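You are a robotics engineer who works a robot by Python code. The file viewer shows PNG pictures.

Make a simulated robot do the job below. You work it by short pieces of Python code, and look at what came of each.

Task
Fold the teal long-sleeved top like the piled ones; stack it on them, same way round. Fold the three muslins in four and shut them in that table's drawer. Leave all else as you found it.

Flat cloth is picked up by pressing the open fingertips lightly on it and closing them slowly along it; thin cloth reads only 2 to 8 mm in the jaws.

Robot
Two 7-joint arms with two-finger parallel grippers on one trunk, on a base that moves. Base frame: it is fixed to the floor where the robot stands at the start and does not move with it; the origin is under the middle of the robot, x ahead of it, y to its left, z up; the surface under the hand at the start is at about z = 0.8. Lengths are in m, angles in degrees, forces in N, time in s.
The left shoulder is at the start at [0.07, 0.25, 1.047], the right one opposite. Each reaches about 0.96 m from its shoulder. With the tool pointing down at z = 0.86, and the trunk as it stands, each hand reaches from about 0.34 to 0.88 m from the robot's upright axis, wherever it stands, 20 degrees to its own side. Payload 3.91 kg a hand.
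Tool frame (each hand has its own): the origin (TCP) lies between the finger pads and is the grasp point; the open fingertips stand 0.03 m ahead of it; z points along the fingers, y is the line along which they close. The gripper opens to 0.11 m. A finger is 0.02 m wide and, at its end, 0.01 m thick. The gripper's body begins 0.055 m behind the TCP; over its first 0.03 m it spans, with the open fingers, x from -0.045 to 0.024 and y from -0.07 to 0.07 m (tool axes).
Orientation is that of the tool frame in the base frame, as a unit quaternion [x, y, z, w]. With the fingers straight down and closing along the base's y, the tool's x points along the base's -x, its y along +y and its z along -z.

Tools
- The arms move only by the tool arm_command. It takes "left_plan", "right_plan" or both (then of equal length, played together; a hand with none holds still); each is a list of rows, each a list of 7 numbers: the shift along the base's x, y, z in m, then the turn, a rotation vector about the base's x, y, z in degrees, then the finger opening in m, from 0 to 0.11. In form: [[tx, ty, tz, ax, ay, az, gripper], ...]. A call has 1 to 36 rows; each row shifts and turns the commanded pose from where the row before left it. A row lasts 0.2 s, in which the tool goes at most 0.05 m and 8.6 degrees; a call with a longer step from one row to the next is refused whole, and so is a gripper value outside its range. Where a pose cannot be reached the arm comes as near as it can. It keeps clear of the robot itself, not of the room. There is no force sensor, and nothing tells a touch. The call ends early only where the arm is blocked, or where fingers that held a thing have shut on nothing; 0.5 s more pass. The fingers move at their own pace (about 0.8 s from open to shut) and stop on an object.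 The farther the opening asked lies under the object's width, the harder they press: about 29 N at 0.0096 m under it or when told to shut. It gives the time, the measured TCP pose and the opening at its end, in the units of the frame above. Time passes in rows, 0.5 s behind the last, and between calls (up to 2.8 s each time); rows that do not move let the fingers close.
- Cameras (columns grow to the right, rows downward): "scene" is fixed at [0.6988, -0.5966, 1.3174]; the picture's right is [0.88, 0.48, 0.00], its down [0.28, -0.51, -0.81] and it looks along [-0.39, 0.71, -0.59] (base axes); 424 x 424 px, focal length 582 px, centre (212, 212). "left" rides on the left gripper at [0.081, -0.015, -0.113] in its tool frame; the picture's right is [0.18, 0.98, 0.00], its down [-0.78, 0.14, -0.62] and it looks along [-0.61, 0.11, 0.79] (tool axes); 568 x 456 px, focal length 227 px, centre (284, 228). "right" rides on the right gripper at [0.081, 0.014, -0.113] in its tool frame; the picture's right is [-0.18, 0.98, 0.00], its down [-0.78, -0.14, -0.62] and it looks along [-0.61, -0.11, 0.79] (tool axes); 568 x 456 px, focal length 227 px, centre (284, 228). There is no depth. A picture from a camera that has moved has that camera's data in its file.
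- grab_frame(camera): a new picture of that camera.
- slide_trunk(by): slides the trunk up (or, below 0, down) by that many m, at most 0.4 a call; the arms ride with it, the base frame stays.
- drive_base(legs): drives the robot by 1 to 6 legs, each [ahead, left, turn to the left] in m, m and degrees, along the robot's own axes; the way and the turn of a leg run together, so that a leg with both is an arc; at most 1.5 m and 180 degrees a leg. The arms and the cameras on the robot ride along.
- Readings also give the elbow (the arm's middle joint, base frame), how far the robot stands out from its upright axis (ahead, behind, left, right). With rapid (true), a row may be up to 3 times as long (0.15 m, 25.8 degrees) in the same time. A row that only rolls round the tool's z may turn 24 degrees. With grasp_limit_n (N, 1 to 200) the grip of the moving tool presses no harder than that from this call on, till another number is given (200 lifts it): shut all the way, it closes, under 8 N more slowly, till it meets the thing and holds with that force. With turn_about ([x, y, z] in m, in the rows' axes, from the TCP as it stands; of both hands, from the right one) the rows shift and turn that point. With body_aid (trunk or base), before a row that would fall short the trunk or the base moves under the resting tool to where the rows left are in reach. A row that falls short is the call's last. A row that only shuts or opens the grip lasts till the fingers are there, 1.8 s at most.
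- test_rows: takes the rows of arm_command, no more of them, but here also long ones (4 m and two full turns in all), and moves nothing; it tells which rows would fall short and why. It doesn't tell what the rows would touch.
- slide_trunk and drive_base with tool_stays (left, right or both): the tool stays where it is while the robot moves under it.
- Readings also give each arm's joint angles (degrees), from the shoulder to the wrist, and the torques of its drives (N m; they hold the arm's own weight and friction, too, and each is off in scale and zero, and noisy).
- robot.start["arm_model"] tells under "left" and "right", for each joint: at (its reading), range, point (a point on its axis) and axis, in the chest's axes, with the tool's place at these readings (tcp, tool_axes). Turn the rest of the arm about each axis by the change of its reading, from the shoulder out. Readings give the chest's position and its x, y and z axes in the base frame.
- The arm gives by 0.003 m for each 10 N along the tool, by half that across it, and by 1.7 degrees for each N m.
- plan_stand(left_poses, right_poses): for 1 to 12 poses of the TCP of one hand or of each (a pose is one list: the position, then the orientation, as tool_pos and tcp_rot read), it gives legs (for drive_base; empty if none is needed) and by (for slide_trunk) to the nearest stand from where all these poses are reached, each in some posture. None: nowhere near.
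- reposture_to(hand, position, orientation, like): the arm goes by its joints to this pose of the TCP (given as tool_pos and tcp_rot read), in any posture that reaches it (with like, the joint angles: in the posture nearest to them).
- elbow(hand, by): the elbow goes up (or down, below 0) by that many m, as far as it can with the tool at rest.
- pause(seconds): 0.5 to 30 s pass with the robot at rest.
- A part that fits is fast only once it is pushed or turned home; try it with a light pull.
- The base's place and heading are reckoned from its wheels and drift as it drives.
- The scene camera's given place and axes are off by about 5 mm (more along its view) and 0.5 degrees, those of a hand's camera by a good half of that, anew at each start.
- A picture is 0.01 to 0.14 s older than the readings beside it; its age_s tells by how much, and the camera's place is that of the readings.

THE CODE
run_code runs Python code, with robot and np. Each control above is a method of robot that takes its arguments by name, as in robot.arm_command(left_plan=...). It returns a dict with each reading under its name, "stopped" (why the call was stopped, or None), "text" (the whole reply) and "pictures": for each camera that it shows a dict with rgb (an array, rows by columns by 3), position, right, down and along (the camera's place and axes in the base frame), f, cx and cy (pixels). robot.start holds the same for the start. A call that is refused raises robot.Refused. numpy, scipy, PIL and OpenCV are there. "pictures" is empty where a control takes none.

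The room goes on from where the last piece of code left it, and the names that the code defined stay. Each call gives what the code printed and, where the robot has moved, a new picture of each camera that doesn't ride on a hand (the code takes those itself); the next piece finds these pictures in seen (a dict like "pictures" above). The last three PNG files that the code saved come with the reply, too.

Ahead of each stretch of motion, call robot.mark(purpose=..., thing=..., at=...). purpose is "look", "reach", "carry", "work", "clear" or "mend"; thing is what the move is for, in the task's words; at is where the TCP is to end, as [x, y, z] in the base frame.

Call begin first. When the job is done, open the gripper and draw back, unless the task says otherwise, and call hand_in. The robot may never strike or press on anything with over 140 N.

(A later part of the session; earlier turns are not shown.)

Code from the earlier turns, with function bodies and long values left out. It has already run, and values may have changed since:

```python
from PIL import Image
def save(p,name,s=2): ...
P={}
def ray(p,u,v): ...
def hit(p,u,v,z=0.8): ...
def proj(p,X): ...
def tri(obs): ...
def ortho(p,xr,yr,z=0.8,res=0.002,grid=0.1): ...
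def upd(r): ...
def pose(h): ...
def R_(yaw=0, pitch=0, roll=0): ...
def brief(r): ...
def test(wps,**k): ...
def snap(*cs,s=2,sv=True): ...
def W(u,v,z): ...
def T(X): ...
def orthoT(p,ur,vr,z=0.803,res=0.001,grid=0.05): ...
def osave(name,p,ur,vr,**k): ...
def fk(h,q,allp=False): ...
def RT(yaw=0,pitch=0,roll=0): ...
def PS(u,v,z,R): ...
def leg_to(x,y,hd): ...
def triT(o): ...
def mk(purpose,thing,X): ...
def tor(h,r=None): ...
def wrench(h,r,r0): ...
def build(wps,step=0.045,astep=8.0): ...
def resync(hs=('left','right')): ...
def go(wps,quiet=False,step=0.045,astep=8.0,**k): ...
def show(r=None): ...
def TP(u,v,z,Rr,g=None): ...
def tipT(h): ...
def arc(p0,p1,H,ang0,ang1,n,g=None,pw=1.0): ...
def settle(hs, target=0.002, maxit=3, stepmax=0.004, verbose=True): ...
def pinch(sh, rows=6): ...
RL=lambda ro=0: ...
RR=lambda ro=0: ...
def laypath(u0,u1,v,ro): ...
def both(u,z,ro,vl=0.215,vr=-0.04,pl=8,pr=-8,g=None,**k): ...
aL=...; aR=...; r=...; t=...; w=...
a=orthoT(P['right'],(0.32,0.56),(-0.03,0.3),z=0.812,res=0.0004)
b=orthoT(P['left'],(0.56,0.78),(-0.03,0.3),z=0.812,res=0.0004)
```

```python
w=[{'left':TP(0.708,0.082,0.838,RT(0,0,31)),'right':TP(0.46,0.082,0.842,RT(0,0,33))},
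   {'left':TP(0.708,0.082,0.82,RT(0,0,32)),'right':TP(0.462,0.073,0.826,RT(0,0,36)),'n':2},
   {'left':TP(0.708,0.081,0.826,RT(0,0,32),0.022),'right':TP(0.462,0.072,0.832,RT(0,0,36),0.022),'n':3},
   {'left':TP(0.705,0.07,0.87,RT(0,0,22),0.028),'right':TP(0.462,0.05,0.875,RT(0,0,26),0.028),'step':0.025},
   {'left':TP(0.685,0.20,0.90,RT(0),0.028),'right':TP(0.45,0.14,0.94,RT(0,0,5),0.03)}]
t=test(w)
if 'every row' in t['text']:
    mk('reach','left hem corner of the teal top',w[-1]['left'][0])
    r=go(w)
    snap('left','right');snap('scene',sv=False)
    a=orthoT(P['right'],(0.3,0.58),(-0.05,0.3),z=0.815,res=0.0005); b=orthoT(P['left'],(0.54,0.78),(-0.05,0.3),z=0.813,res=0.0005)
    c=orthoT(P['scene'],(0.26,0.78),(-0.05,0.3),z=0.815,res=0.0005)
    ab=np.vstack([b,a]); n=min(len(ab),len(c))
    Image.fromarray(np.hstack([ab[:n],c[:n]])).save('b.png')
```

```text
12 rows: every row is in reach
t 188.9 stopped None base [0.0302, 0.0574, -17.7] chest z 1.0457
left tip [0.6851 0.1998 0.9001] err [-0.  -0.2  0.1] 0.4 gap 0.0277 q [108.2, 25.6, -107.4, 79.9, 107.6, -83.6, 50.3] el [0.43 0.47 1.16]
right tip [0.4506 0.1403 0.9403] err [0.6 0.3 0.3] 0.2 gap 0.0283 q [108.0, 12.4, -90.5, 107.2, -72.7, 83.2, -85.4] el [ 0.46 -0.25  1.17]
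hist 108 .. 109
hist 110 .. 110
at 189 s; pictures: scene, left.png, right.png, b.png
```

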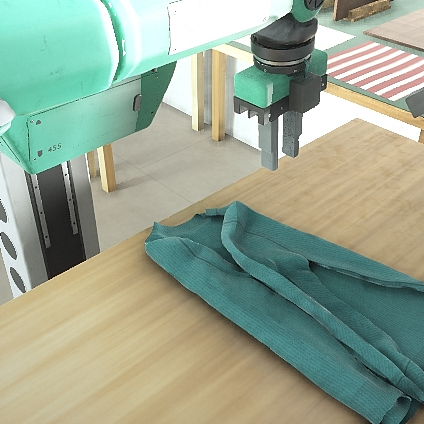

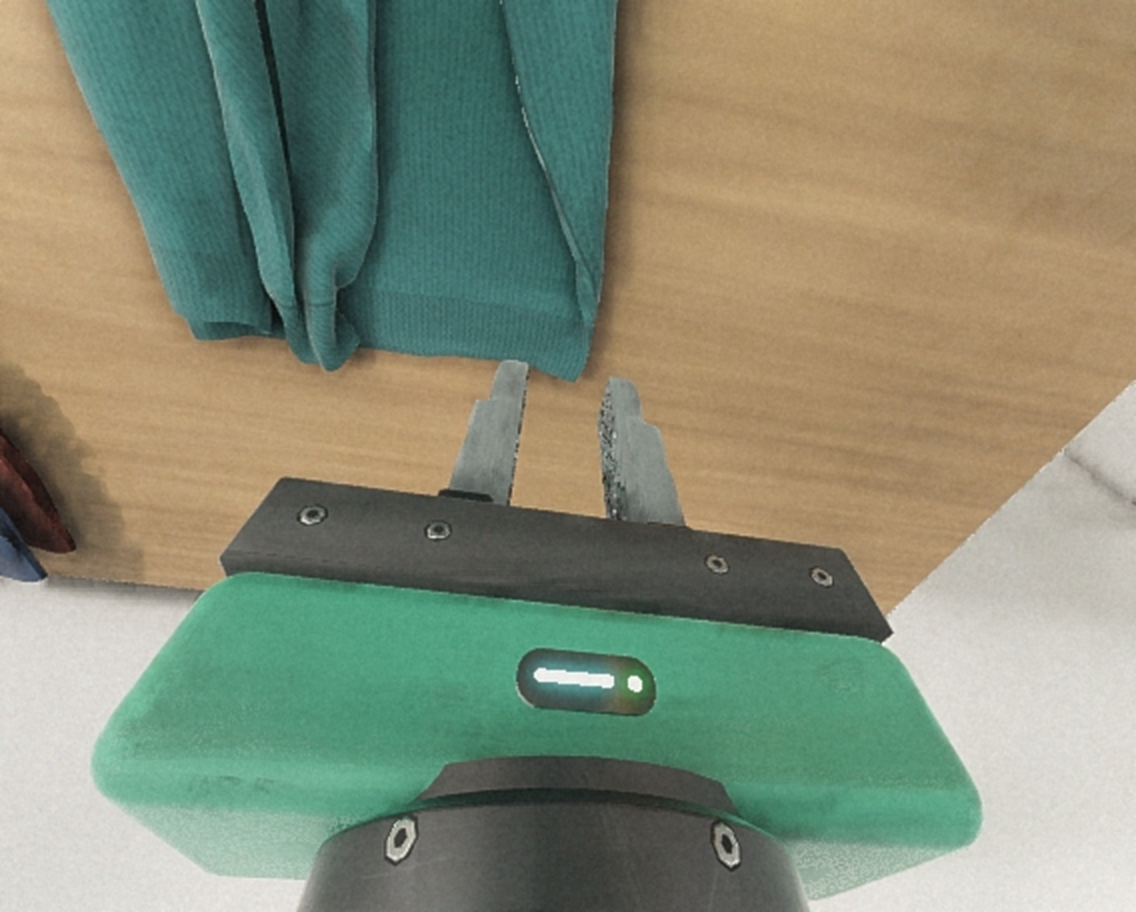

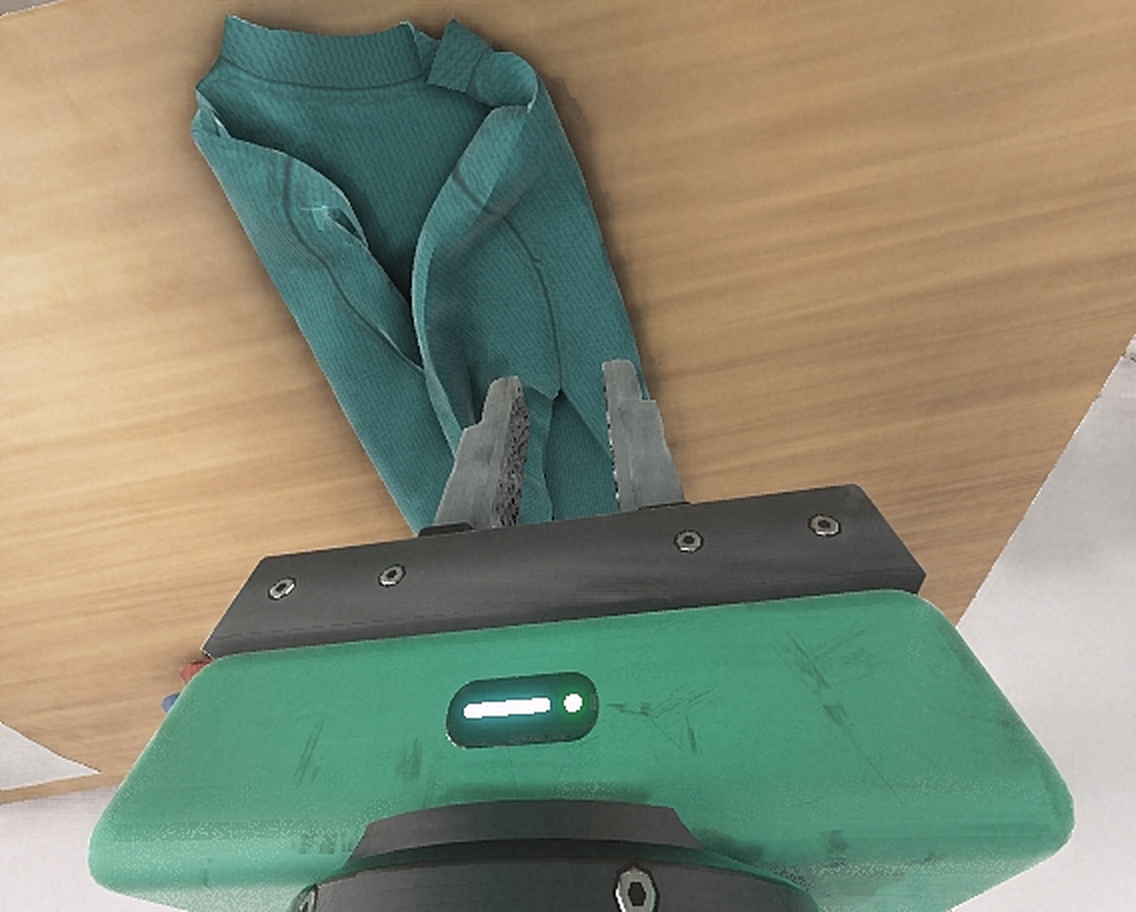

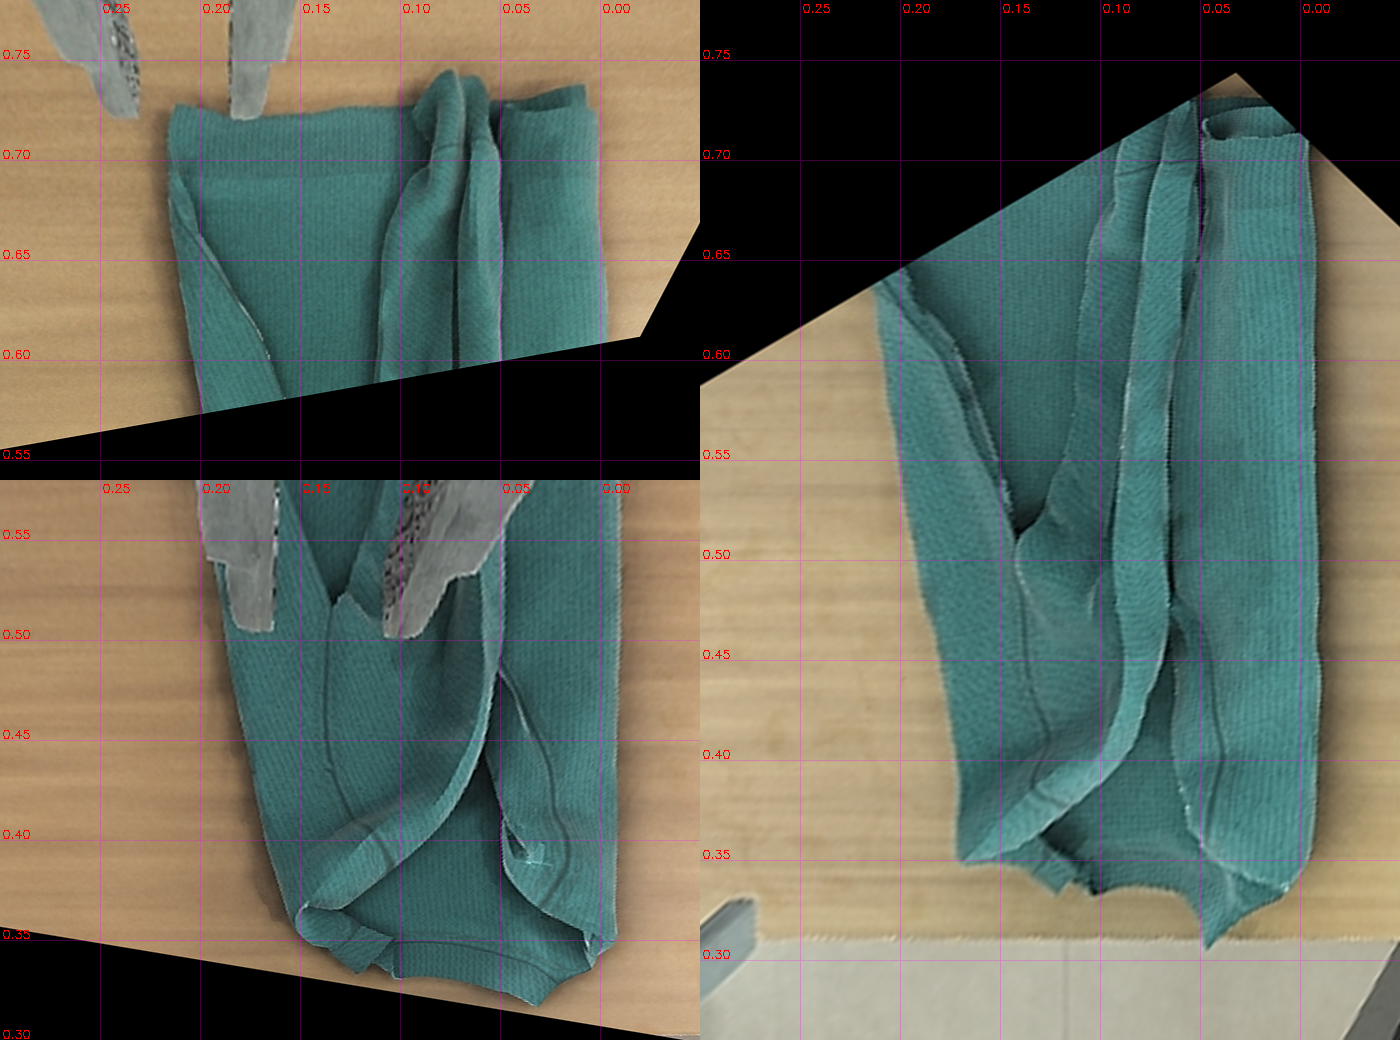

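```python
resync()
Rs=RT(0,15,0)
w=[{'left':TP(0.692,0.209,0.83,RT(0),0.027),'right':TP(0.505,0.168,0.86,Rs,0.0),'step':0.035},
   {'left':TP(0.692,0.209,0.802,RT(0),0.027),'right':TP(0.51,0.168,0.835,Rs,0.0),'n':3}]
t=test(w)
r=go(w,quiet=True)
settle(['left'])
mk('work','left side of the teal top',W(0.70,0.13,0.85))
r=pinch({'left':(0,-0.010,0)},rows=6)
if r['left_finger_gap']>0.002:
    aL=arc(tipT('left'),[0.698,0.128,0.818],0.03,(0,0,0),(0,0,36),12)
    w=[]
    for i,x in enumerate(aL):
        z=max(0.815,0.835-0.007*(i+1)); v=0.168-0.034*max(0,(i-2))/9
        w.append({'left':x,'right':TP(0.51,v,z,Rs,0.0)})
    t=test(w)
    if 'every row' in t['text']: r=go(w)
snap('left','right');snap('scene',s=3)
```

```text
6 rows: every row is in reach
t 191.7 stopped None base [0.0302, 0.0575, -17.7] chest z 1.0462
left tip [0.6923 0.2105 0.8025] err [0.3 1.6 3.5] 0.5 gap 0.0277 q [100.6, 25.7, -110.5, 79.2, 102.6, -76.2, 50.4] el [0.44 0.47 1.11]
right tip [0.5094 0.1678 0.8347] err [-0.7 -0.1 -0.3] 0.2 gap 0.0 q [104.7, 3.9, -103.7, 103.6, -93.8, 77.0, -79.4] el [ 0.47 -0.19  1.14]
t 193.1 stopped None base [0.0302, 0.0575, -17.7] chest z 1.0461
left tip [0.6925 0.2007 0.8027] err [0.4 1.6 3.7] 0.3 gap 0.0025 q [100.4, 24.5, -110.2, 78.7, 102.4, -76.5, 51.1] el [0.44 0.47 1.11]
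right tip [0.5098 0.168  0.8345] err [-0.3  0.1 -0.5] 0.2 gap 0.0 q [104.7, 3.9, -103.7, 103.5, -93.8, 77.0, -79.4] el [ 0.47 -0.19  1.14]
12 rows: every row is in reach
t 196.6 stopped None base [0.0302, 0.0575, -17.7] chest z 1.0452
left tip [0.6986 0.1286 0.8184] err [0.5 0.5 0.3] 0.5 gap 0.0025 q [101.9, -4.5, -122.2, 57.9, 98.0, -99.5, 55.7] el [0.47 0.27 1.12]
right tip [0.5092 0.1342 0.8145] err [-0.9  0.3 -0.5] 0.2 gap 0.0 q [103.7, 8.1, -105.8, 108.0, -96.6, 75.5, -78.6] el [ 0.47 -0.22  1.13]
hist 111 .. 112
hist 113 .. 113
at 197 s; pictures: scene, left.png, right.png, scene.png
```

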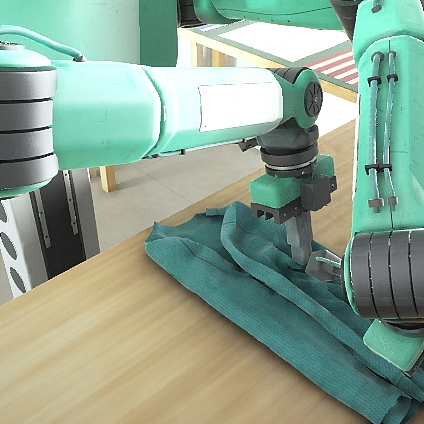

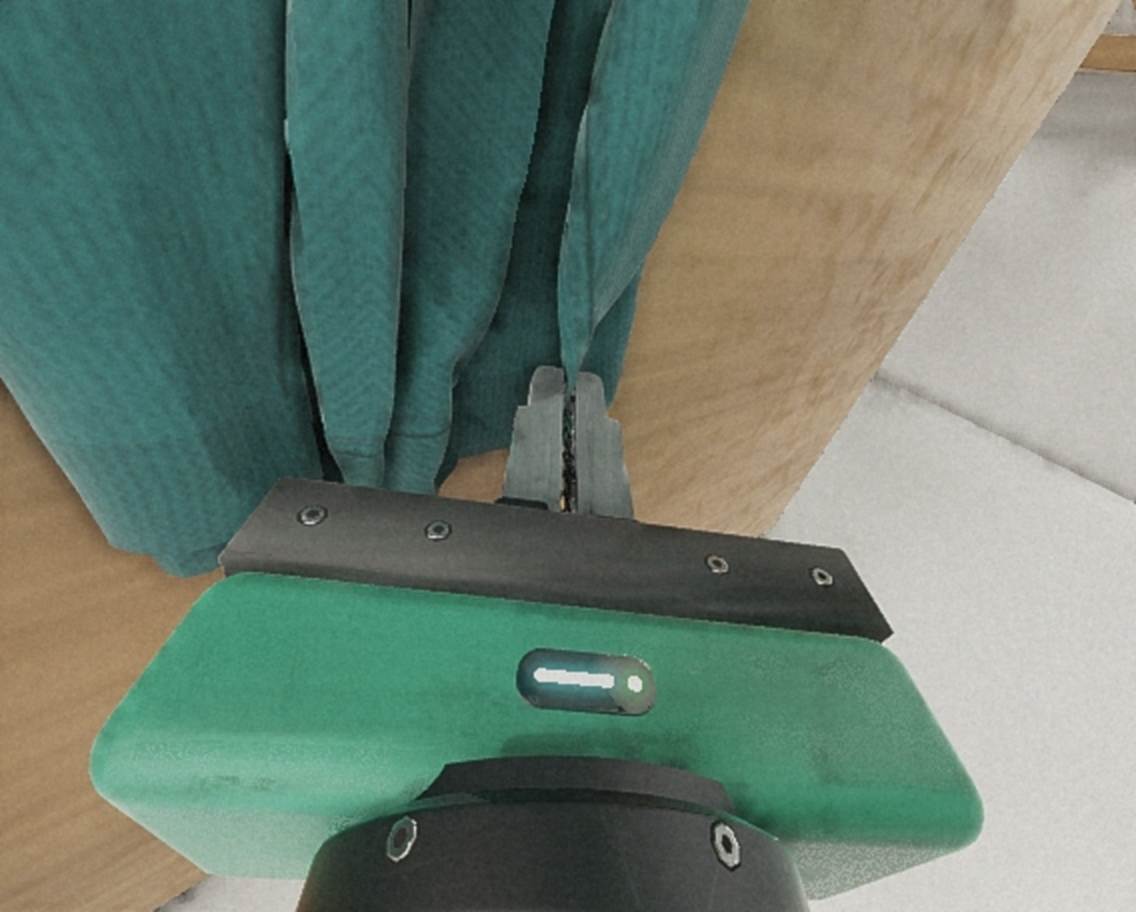

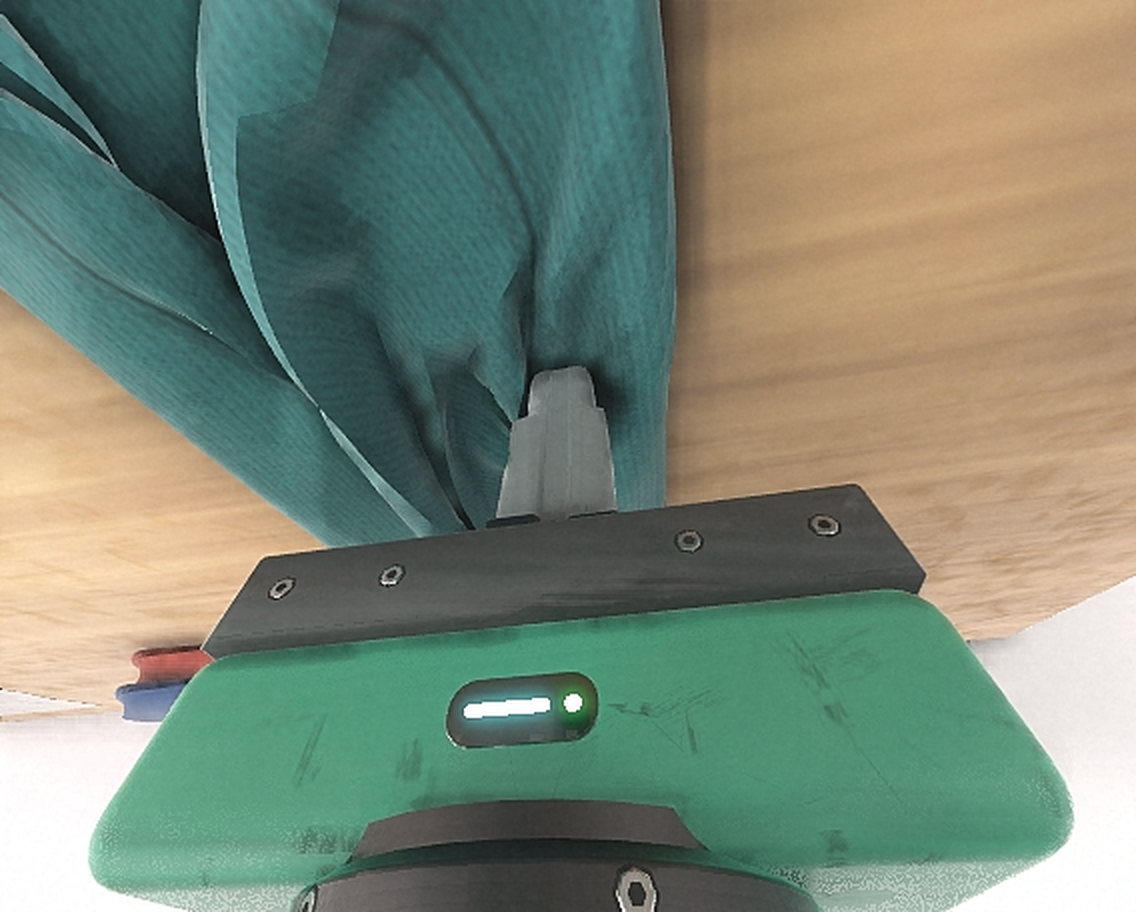

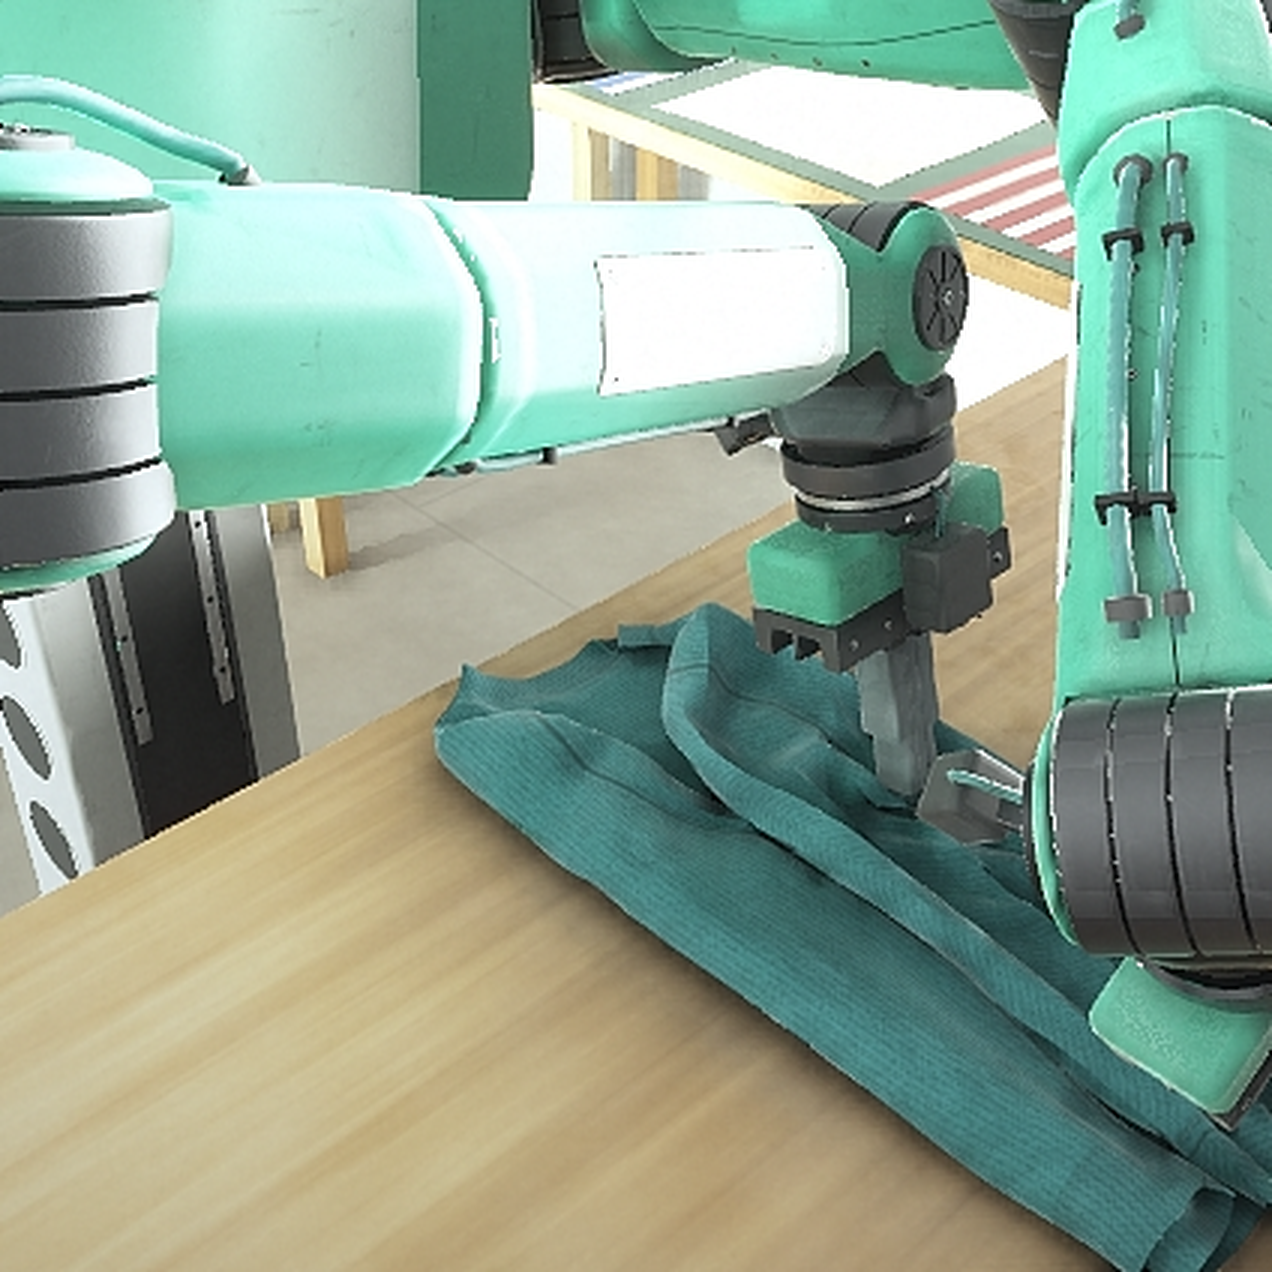

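```python
w=[{'left':TP(0.698,0.126,0.814,RT(0,0,38)),'right':TP(0.51,0.134,0.83,Rs,0.0)},
   {'left':TP(0.698,0.124,0.82,RT(0,0,38),0.022),'right':TP(0.50,0.12,0.87,Rs,0.01),'n':3},
   {'left':TP(0.698,0.105,0.87,RT(0,0,26),0.028),'right':TP(0.46,0.05,0.92,RT(-25,5,0),0.03),'step':0.03},
   {'left':TP(0.56,0.22,1.0,RT(-50,5,0),0.045),'right':TP(0.38,-0.02,0.94,RT(-80,-12,0),0.045)}]
t=test(w)
if 'every row' in t['text']:
    mk('reach','shoulders of the teal top',w[-1]['right'][0])
    r=go(w)
    snap('left','right');snap('scene',sv=False)
    a=orthoT(P['left'],(0.28,0.78),(-0.03,0.22),z=0.815,res=0.0005); b=orthoT(P['right'],(0.28,0.78),(-0.03,0.22),z=0.815,res=0.0005)
    c=orthoT(P['scene'],(0.28,0.78),(-0.03,0.22),z=0.815,res=0.0005)
    Image.fromarray(np.hstack([a,b,c])).save('b.png')
```

```text
16 rows: every row is in reach
t 200.9 stopped None base [0.0302, 0.0575, -17.7] chest z 1.0458
left tip [0.5594 0.2208 0.9997] err [-0.5  0.7 -0.3] 0.4 gap 0.0448 q [117.4, 39.6, -98.6, 104.6, 111.2, -88.9, 13.9] el [0.36 0.56 1.19]
right tip [ 0.3789 -0.0197  0.9393] err [-1.   0.2 -0.7] 0.4 gap 0.045 q [117.1, 41.7, -97.6, 133.3, -65.6, 72.3, -11.3] el [ 0.36 -0.43  1.19]
hist 114 .. 115
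hist 116 .. 116
at 201 s; pictures: scene, left.png, right.png, b.png
```

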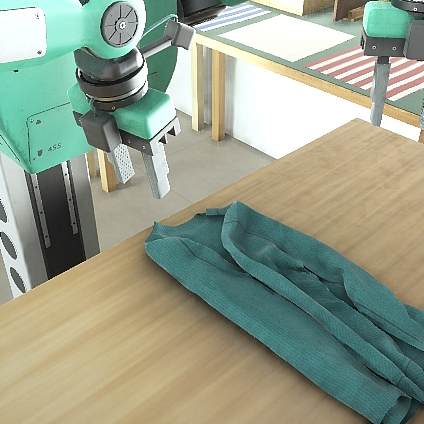

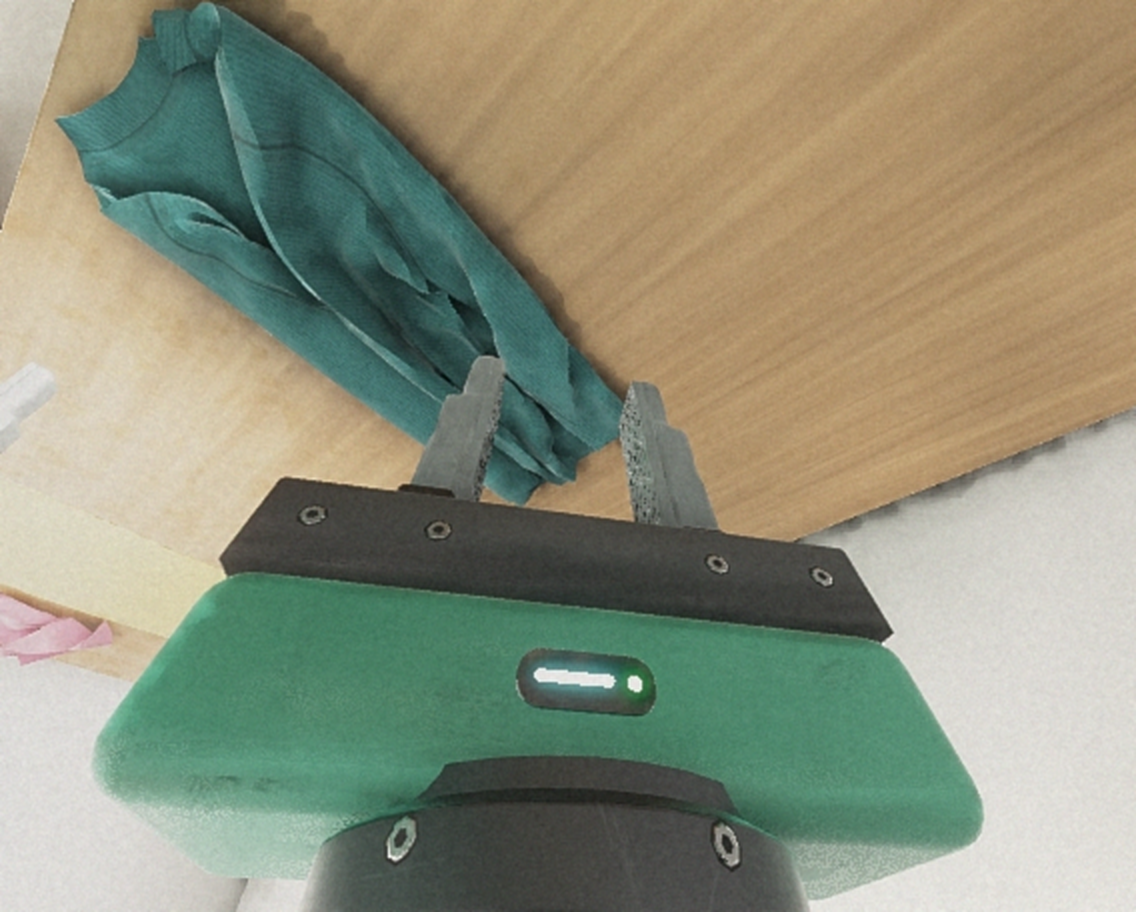

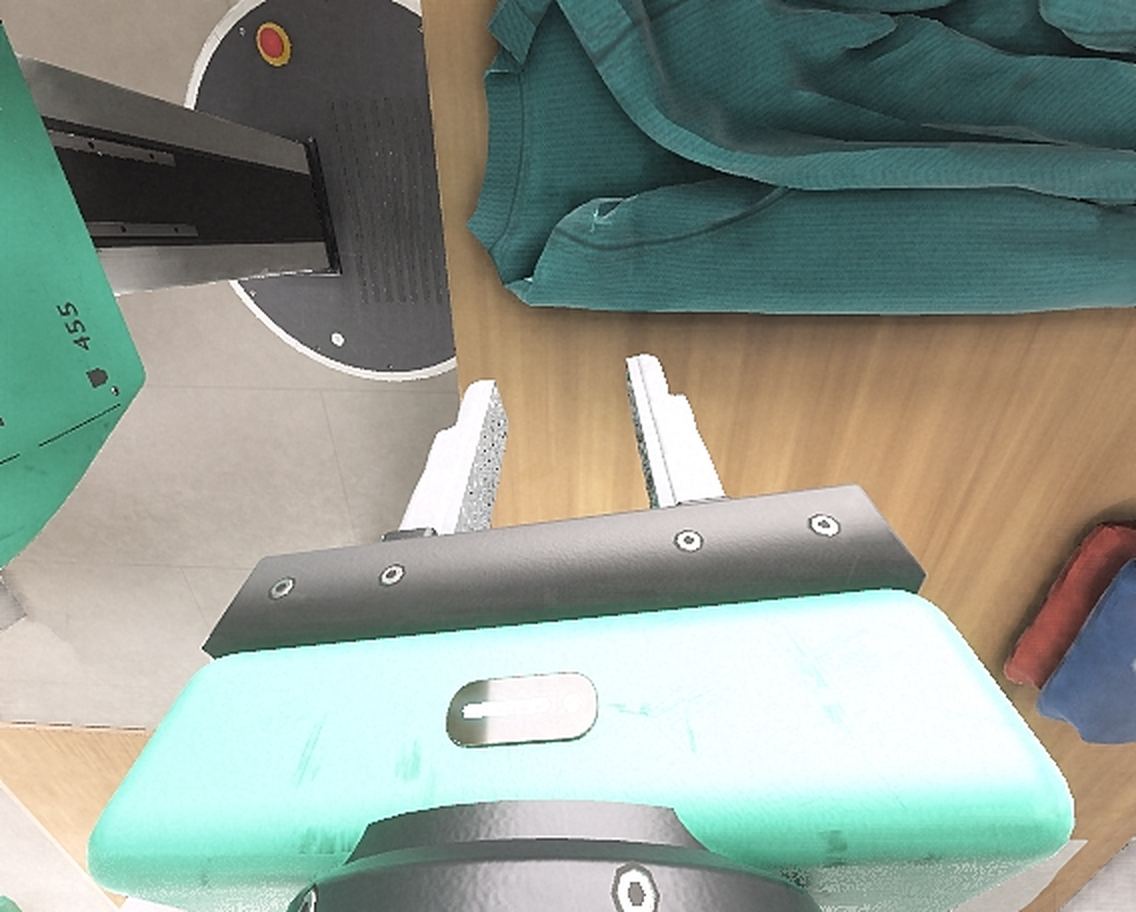

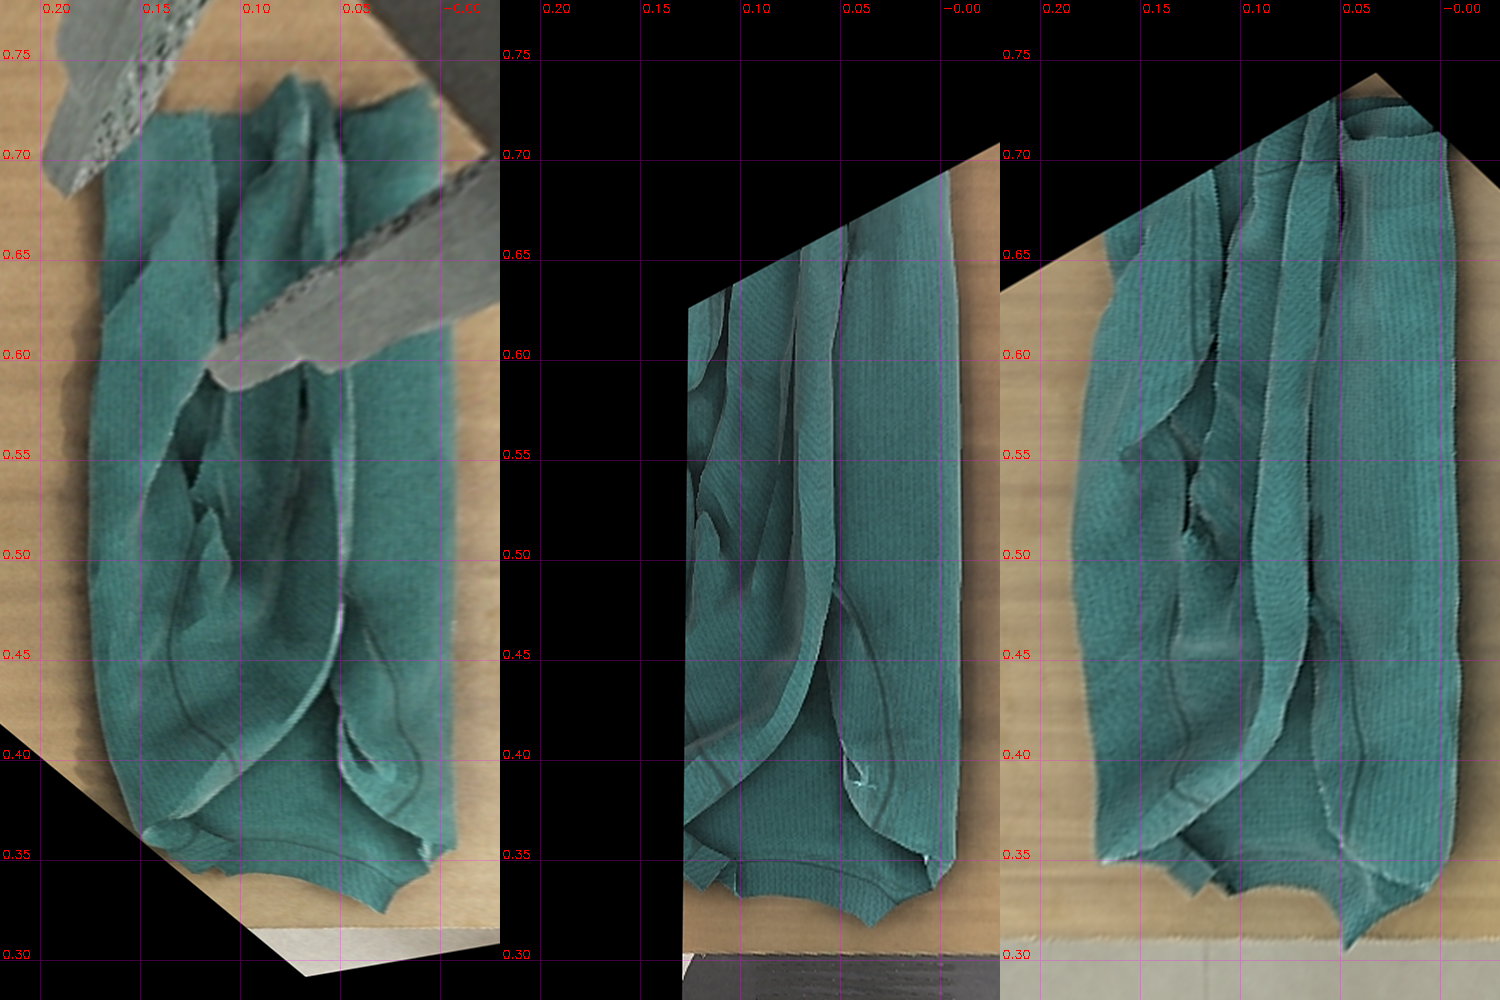

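```python
resync()
w=[{'left':TP(0.361,0.143,0.875,RL(),0.046),'right':TP(0.349,0.017,0.875,RR(),0.047)}]
wt=w+[{'left':TP(0.361,0.143,0.805,RL(),0.046),'right':TP(0.349,0.017,0.808,RR(),0.047)}]
aL=arc([0.38,0.143,0.805],[0.695,0.149,0.836],0.15,(-90,10,0),(-90,10,-20),14)
aR=arc([0.368,0.017,0.808],[0.688,0.011,0.836],0.15,(-90,-18,0),(-90,-18,-20),14)
t=test(wt+[{'left':x,'right':y} for x,y in zip(aL,aR)])
if 'every row' in t['text']:
    r=go(w)
    snap('left','right')
    a=orthoT(P['left'],(0.29,0.45),(-0.03,0.2),z=0.815,res=0.0003); b=orthoT(P['right'],(0.29,0.45),(-0.03,0.2),z=0.815,res=0.0003)
    Image.fromarray(np.hstack([a,b])).save('b.png')
```

```text
22 rows: every row is in reach
t 203.3 stopped None base [0.0302, 0.0575, -17.7] chest z 1.0464
left tip [0.362  0.1418 0.8758] err [ 0.9 -1.1  0.8] 0.4 gap 0.0448 q [107.8, 37.7, -98.3, 138.2, 99.7, -71.4, 8.8] el [0.39 0.55 1.15]
right tip [0.35   0.0164 0.8748] err [ 0.8 -0.6 -0.2] 0.3 gap 0.0481 q [111.7, 37.5, -103.3, 140.7, -82.9, 59.6, 11.9] el [ 0.39 -0.41  1.16]
hist 117 .. 118
at 203 s; pictures: scene, left.png, right.png, b.png
```

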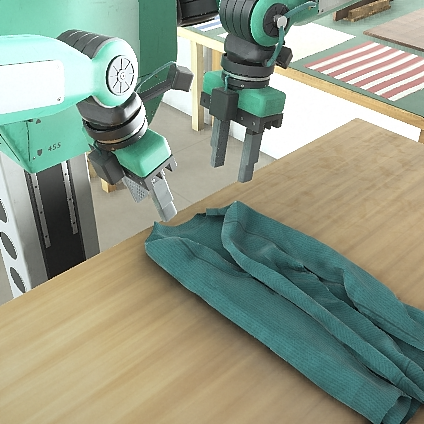

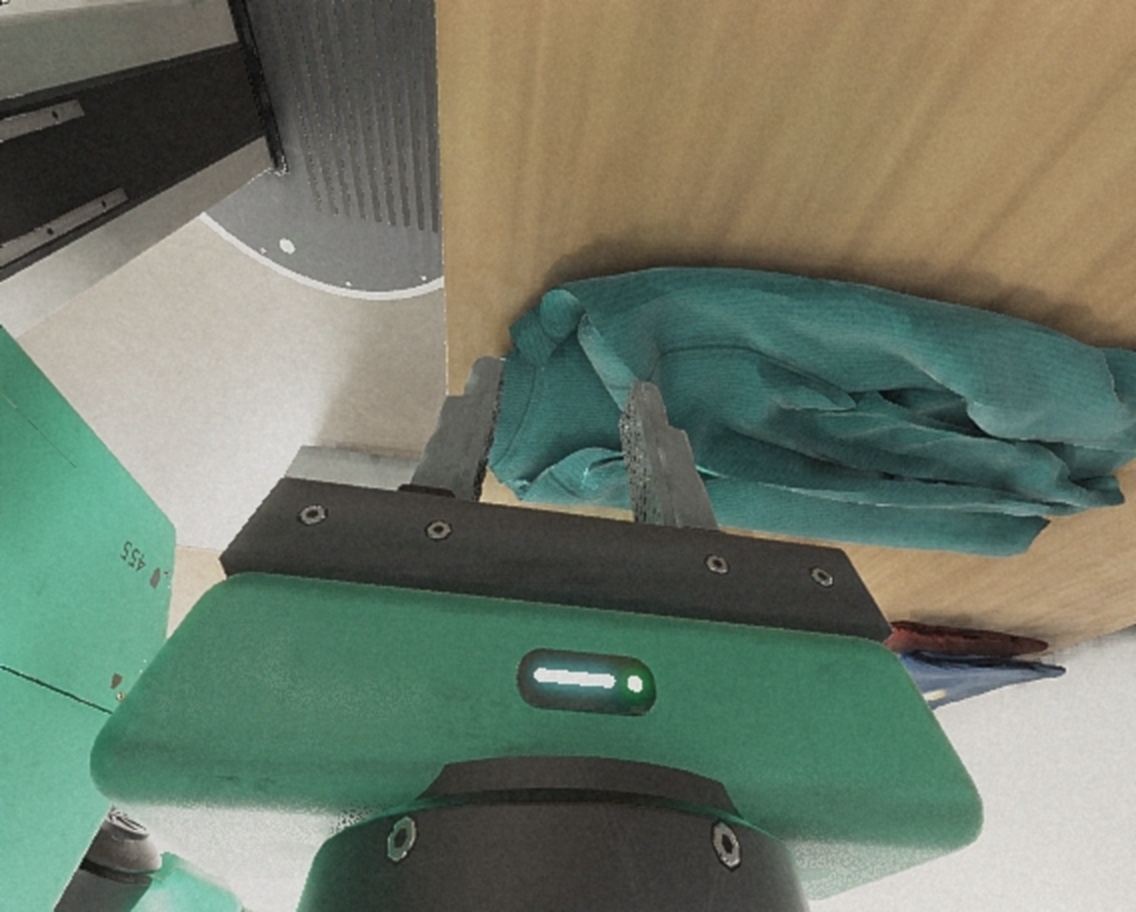

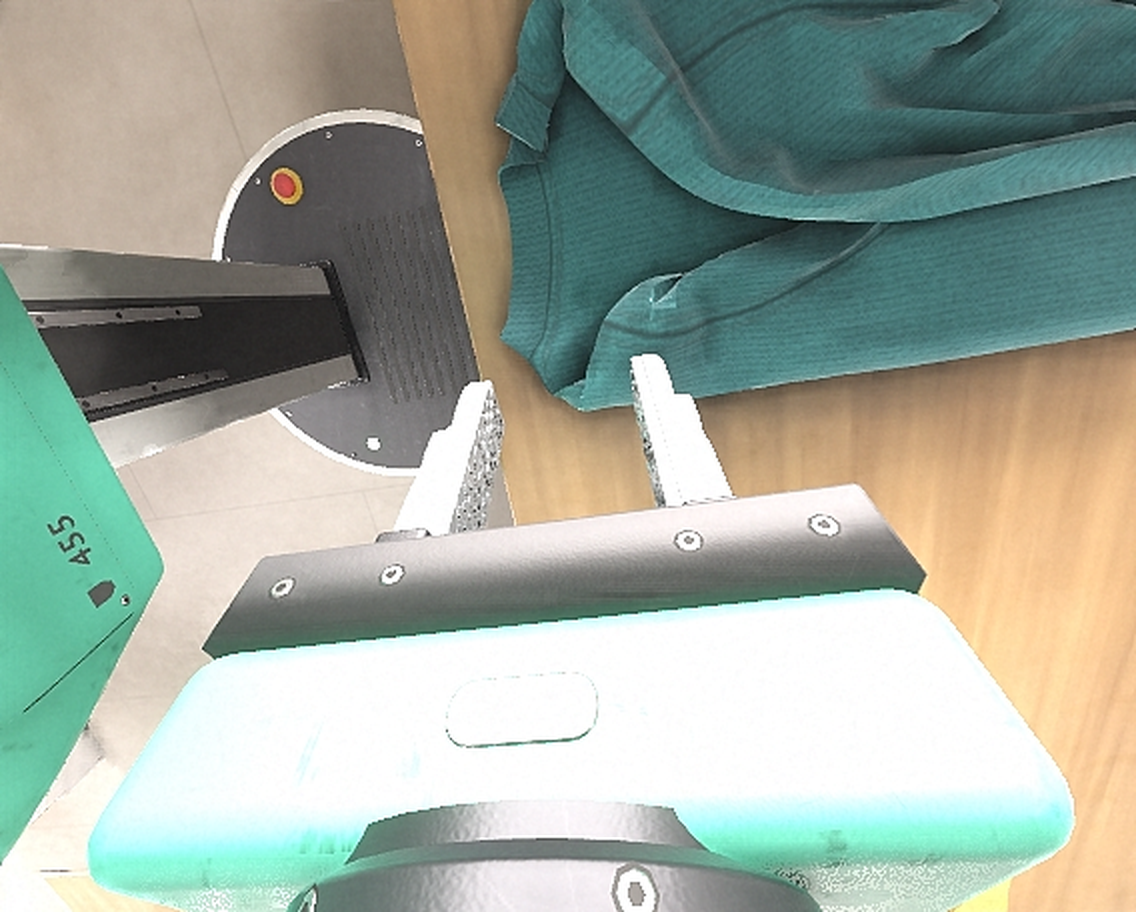

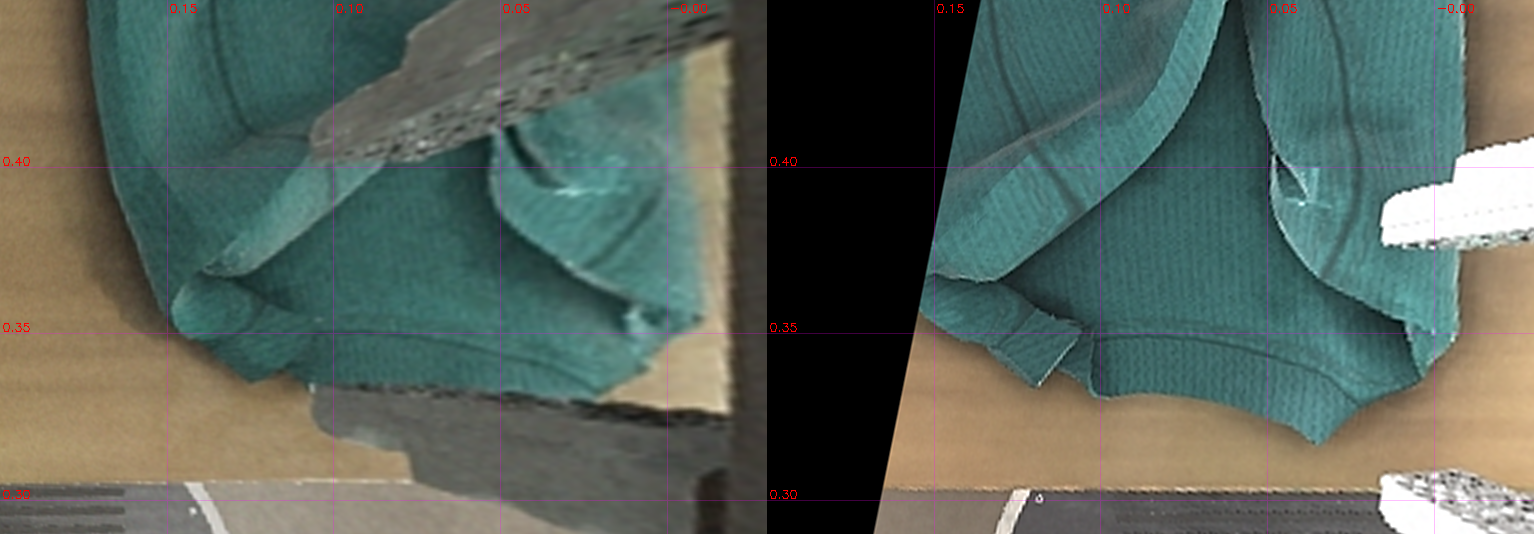

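```python
resync()
w=[{'left':TP(0.361,0.146,0.835,RL(),0.043),'right':TP(0.349,0.014,0.835,RR(),0.047),'step':0.025},
   {'left':TP(0.361,0.146,0.804,RL(),0.043),'right':TP(0.349,0.014,0.809,RR(),0.047),'n':3}]
r=go(w,quiet=True)
settle(['left','right'])
mk('work','teal top (half fold)',W(0.69,0.149,0.865))
r=pinch({'left':(0.017,0,0),'right':(0.019,0,0)},rows=7)
if min(r['left_finger_gap'],r['right_finger_gap'])>0.002:
    aL=arc(tipT('left'),[0.692,0.152,0.836],0.145,(-90,10,0),(-90,10,-22),20)
    aR=arc(tipT('right'),[0.686,0.010,0.836],0.148,(-90,-18,0),(-90,-18,-22),20)
    w=[{'left':x,'right':y} for x,y in zip(aL,aR)]
    t=test(w)
    if 'every row' in t['text']: r=go(w[:17])
snap('left','right');snap('scene',s=3)
```

```text
t 204.8 stopped None base [0.0302, 0.0575, -17.7] chest z 1.046
left tip [0.3608 0.1462 0.8055] err [-0.2  0.2  1.5] 0.2 gap 0.042 q [100.3, 37.1, -105.1, 138.8, 86.8, -68.4, 11.2] el [0.4  0.54 1.1 ]
right tip [0.3478 0.0139 0.8102] err [-1.3 -0.1  1.2] 0.3 gap 0.0481 q [104.9, 36.2, -110.3, 141.3, -96.6, 56.3, 16.0] el [ 0.41 -0.4   1.13]
t 206.6 stopped None base [0.0302, 0.0575, -17.7] chest z 1.0455
left tip [0.3772 0.1459 0.8055] err [-0.7 -0.1  1.6] 0.2 gap 0.007 q [100.9, 37.3, -105.5, 136.3, 88.1, -67.9, 8.0] el [0.4  0.54 1.1 ]
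right tip [0.3669 0.0148 0.8102] err [-1.   1.   1.3] 0.4 gap 0.004 q [104.8, 36.6, -110.0, 138.2, -93.9, 56.5, 11.7] el [ 0.41 -0.41  1.12]
20 rows: every row is in reach
t 210.9 stopped None base [0.0302, 0.0575, -17.7] chest z 1.0468
left tip [0.674  0.152  0.8998] err [-0.8  0.3 -0.3] 0.2 gap 0.003 q [98.6, 19.3, -96.3, 63.7, 118.9, -96.6, -43.4] el [0.46 0.43 1.1 ]
right tip [0.668  0.0103 0.9015] err [-0.7  0.1 -0.1] 0.3 gap 0.004 q [99.8, 21.2, -99.0, 67.4, -54.1, 88.1, -41.9] el [ 0.46 -0.31  1.11]
hist 119 .. 120
hist 121 .. 121
at 213 s; pictures: scene, left.png, right.png, scene.png
```

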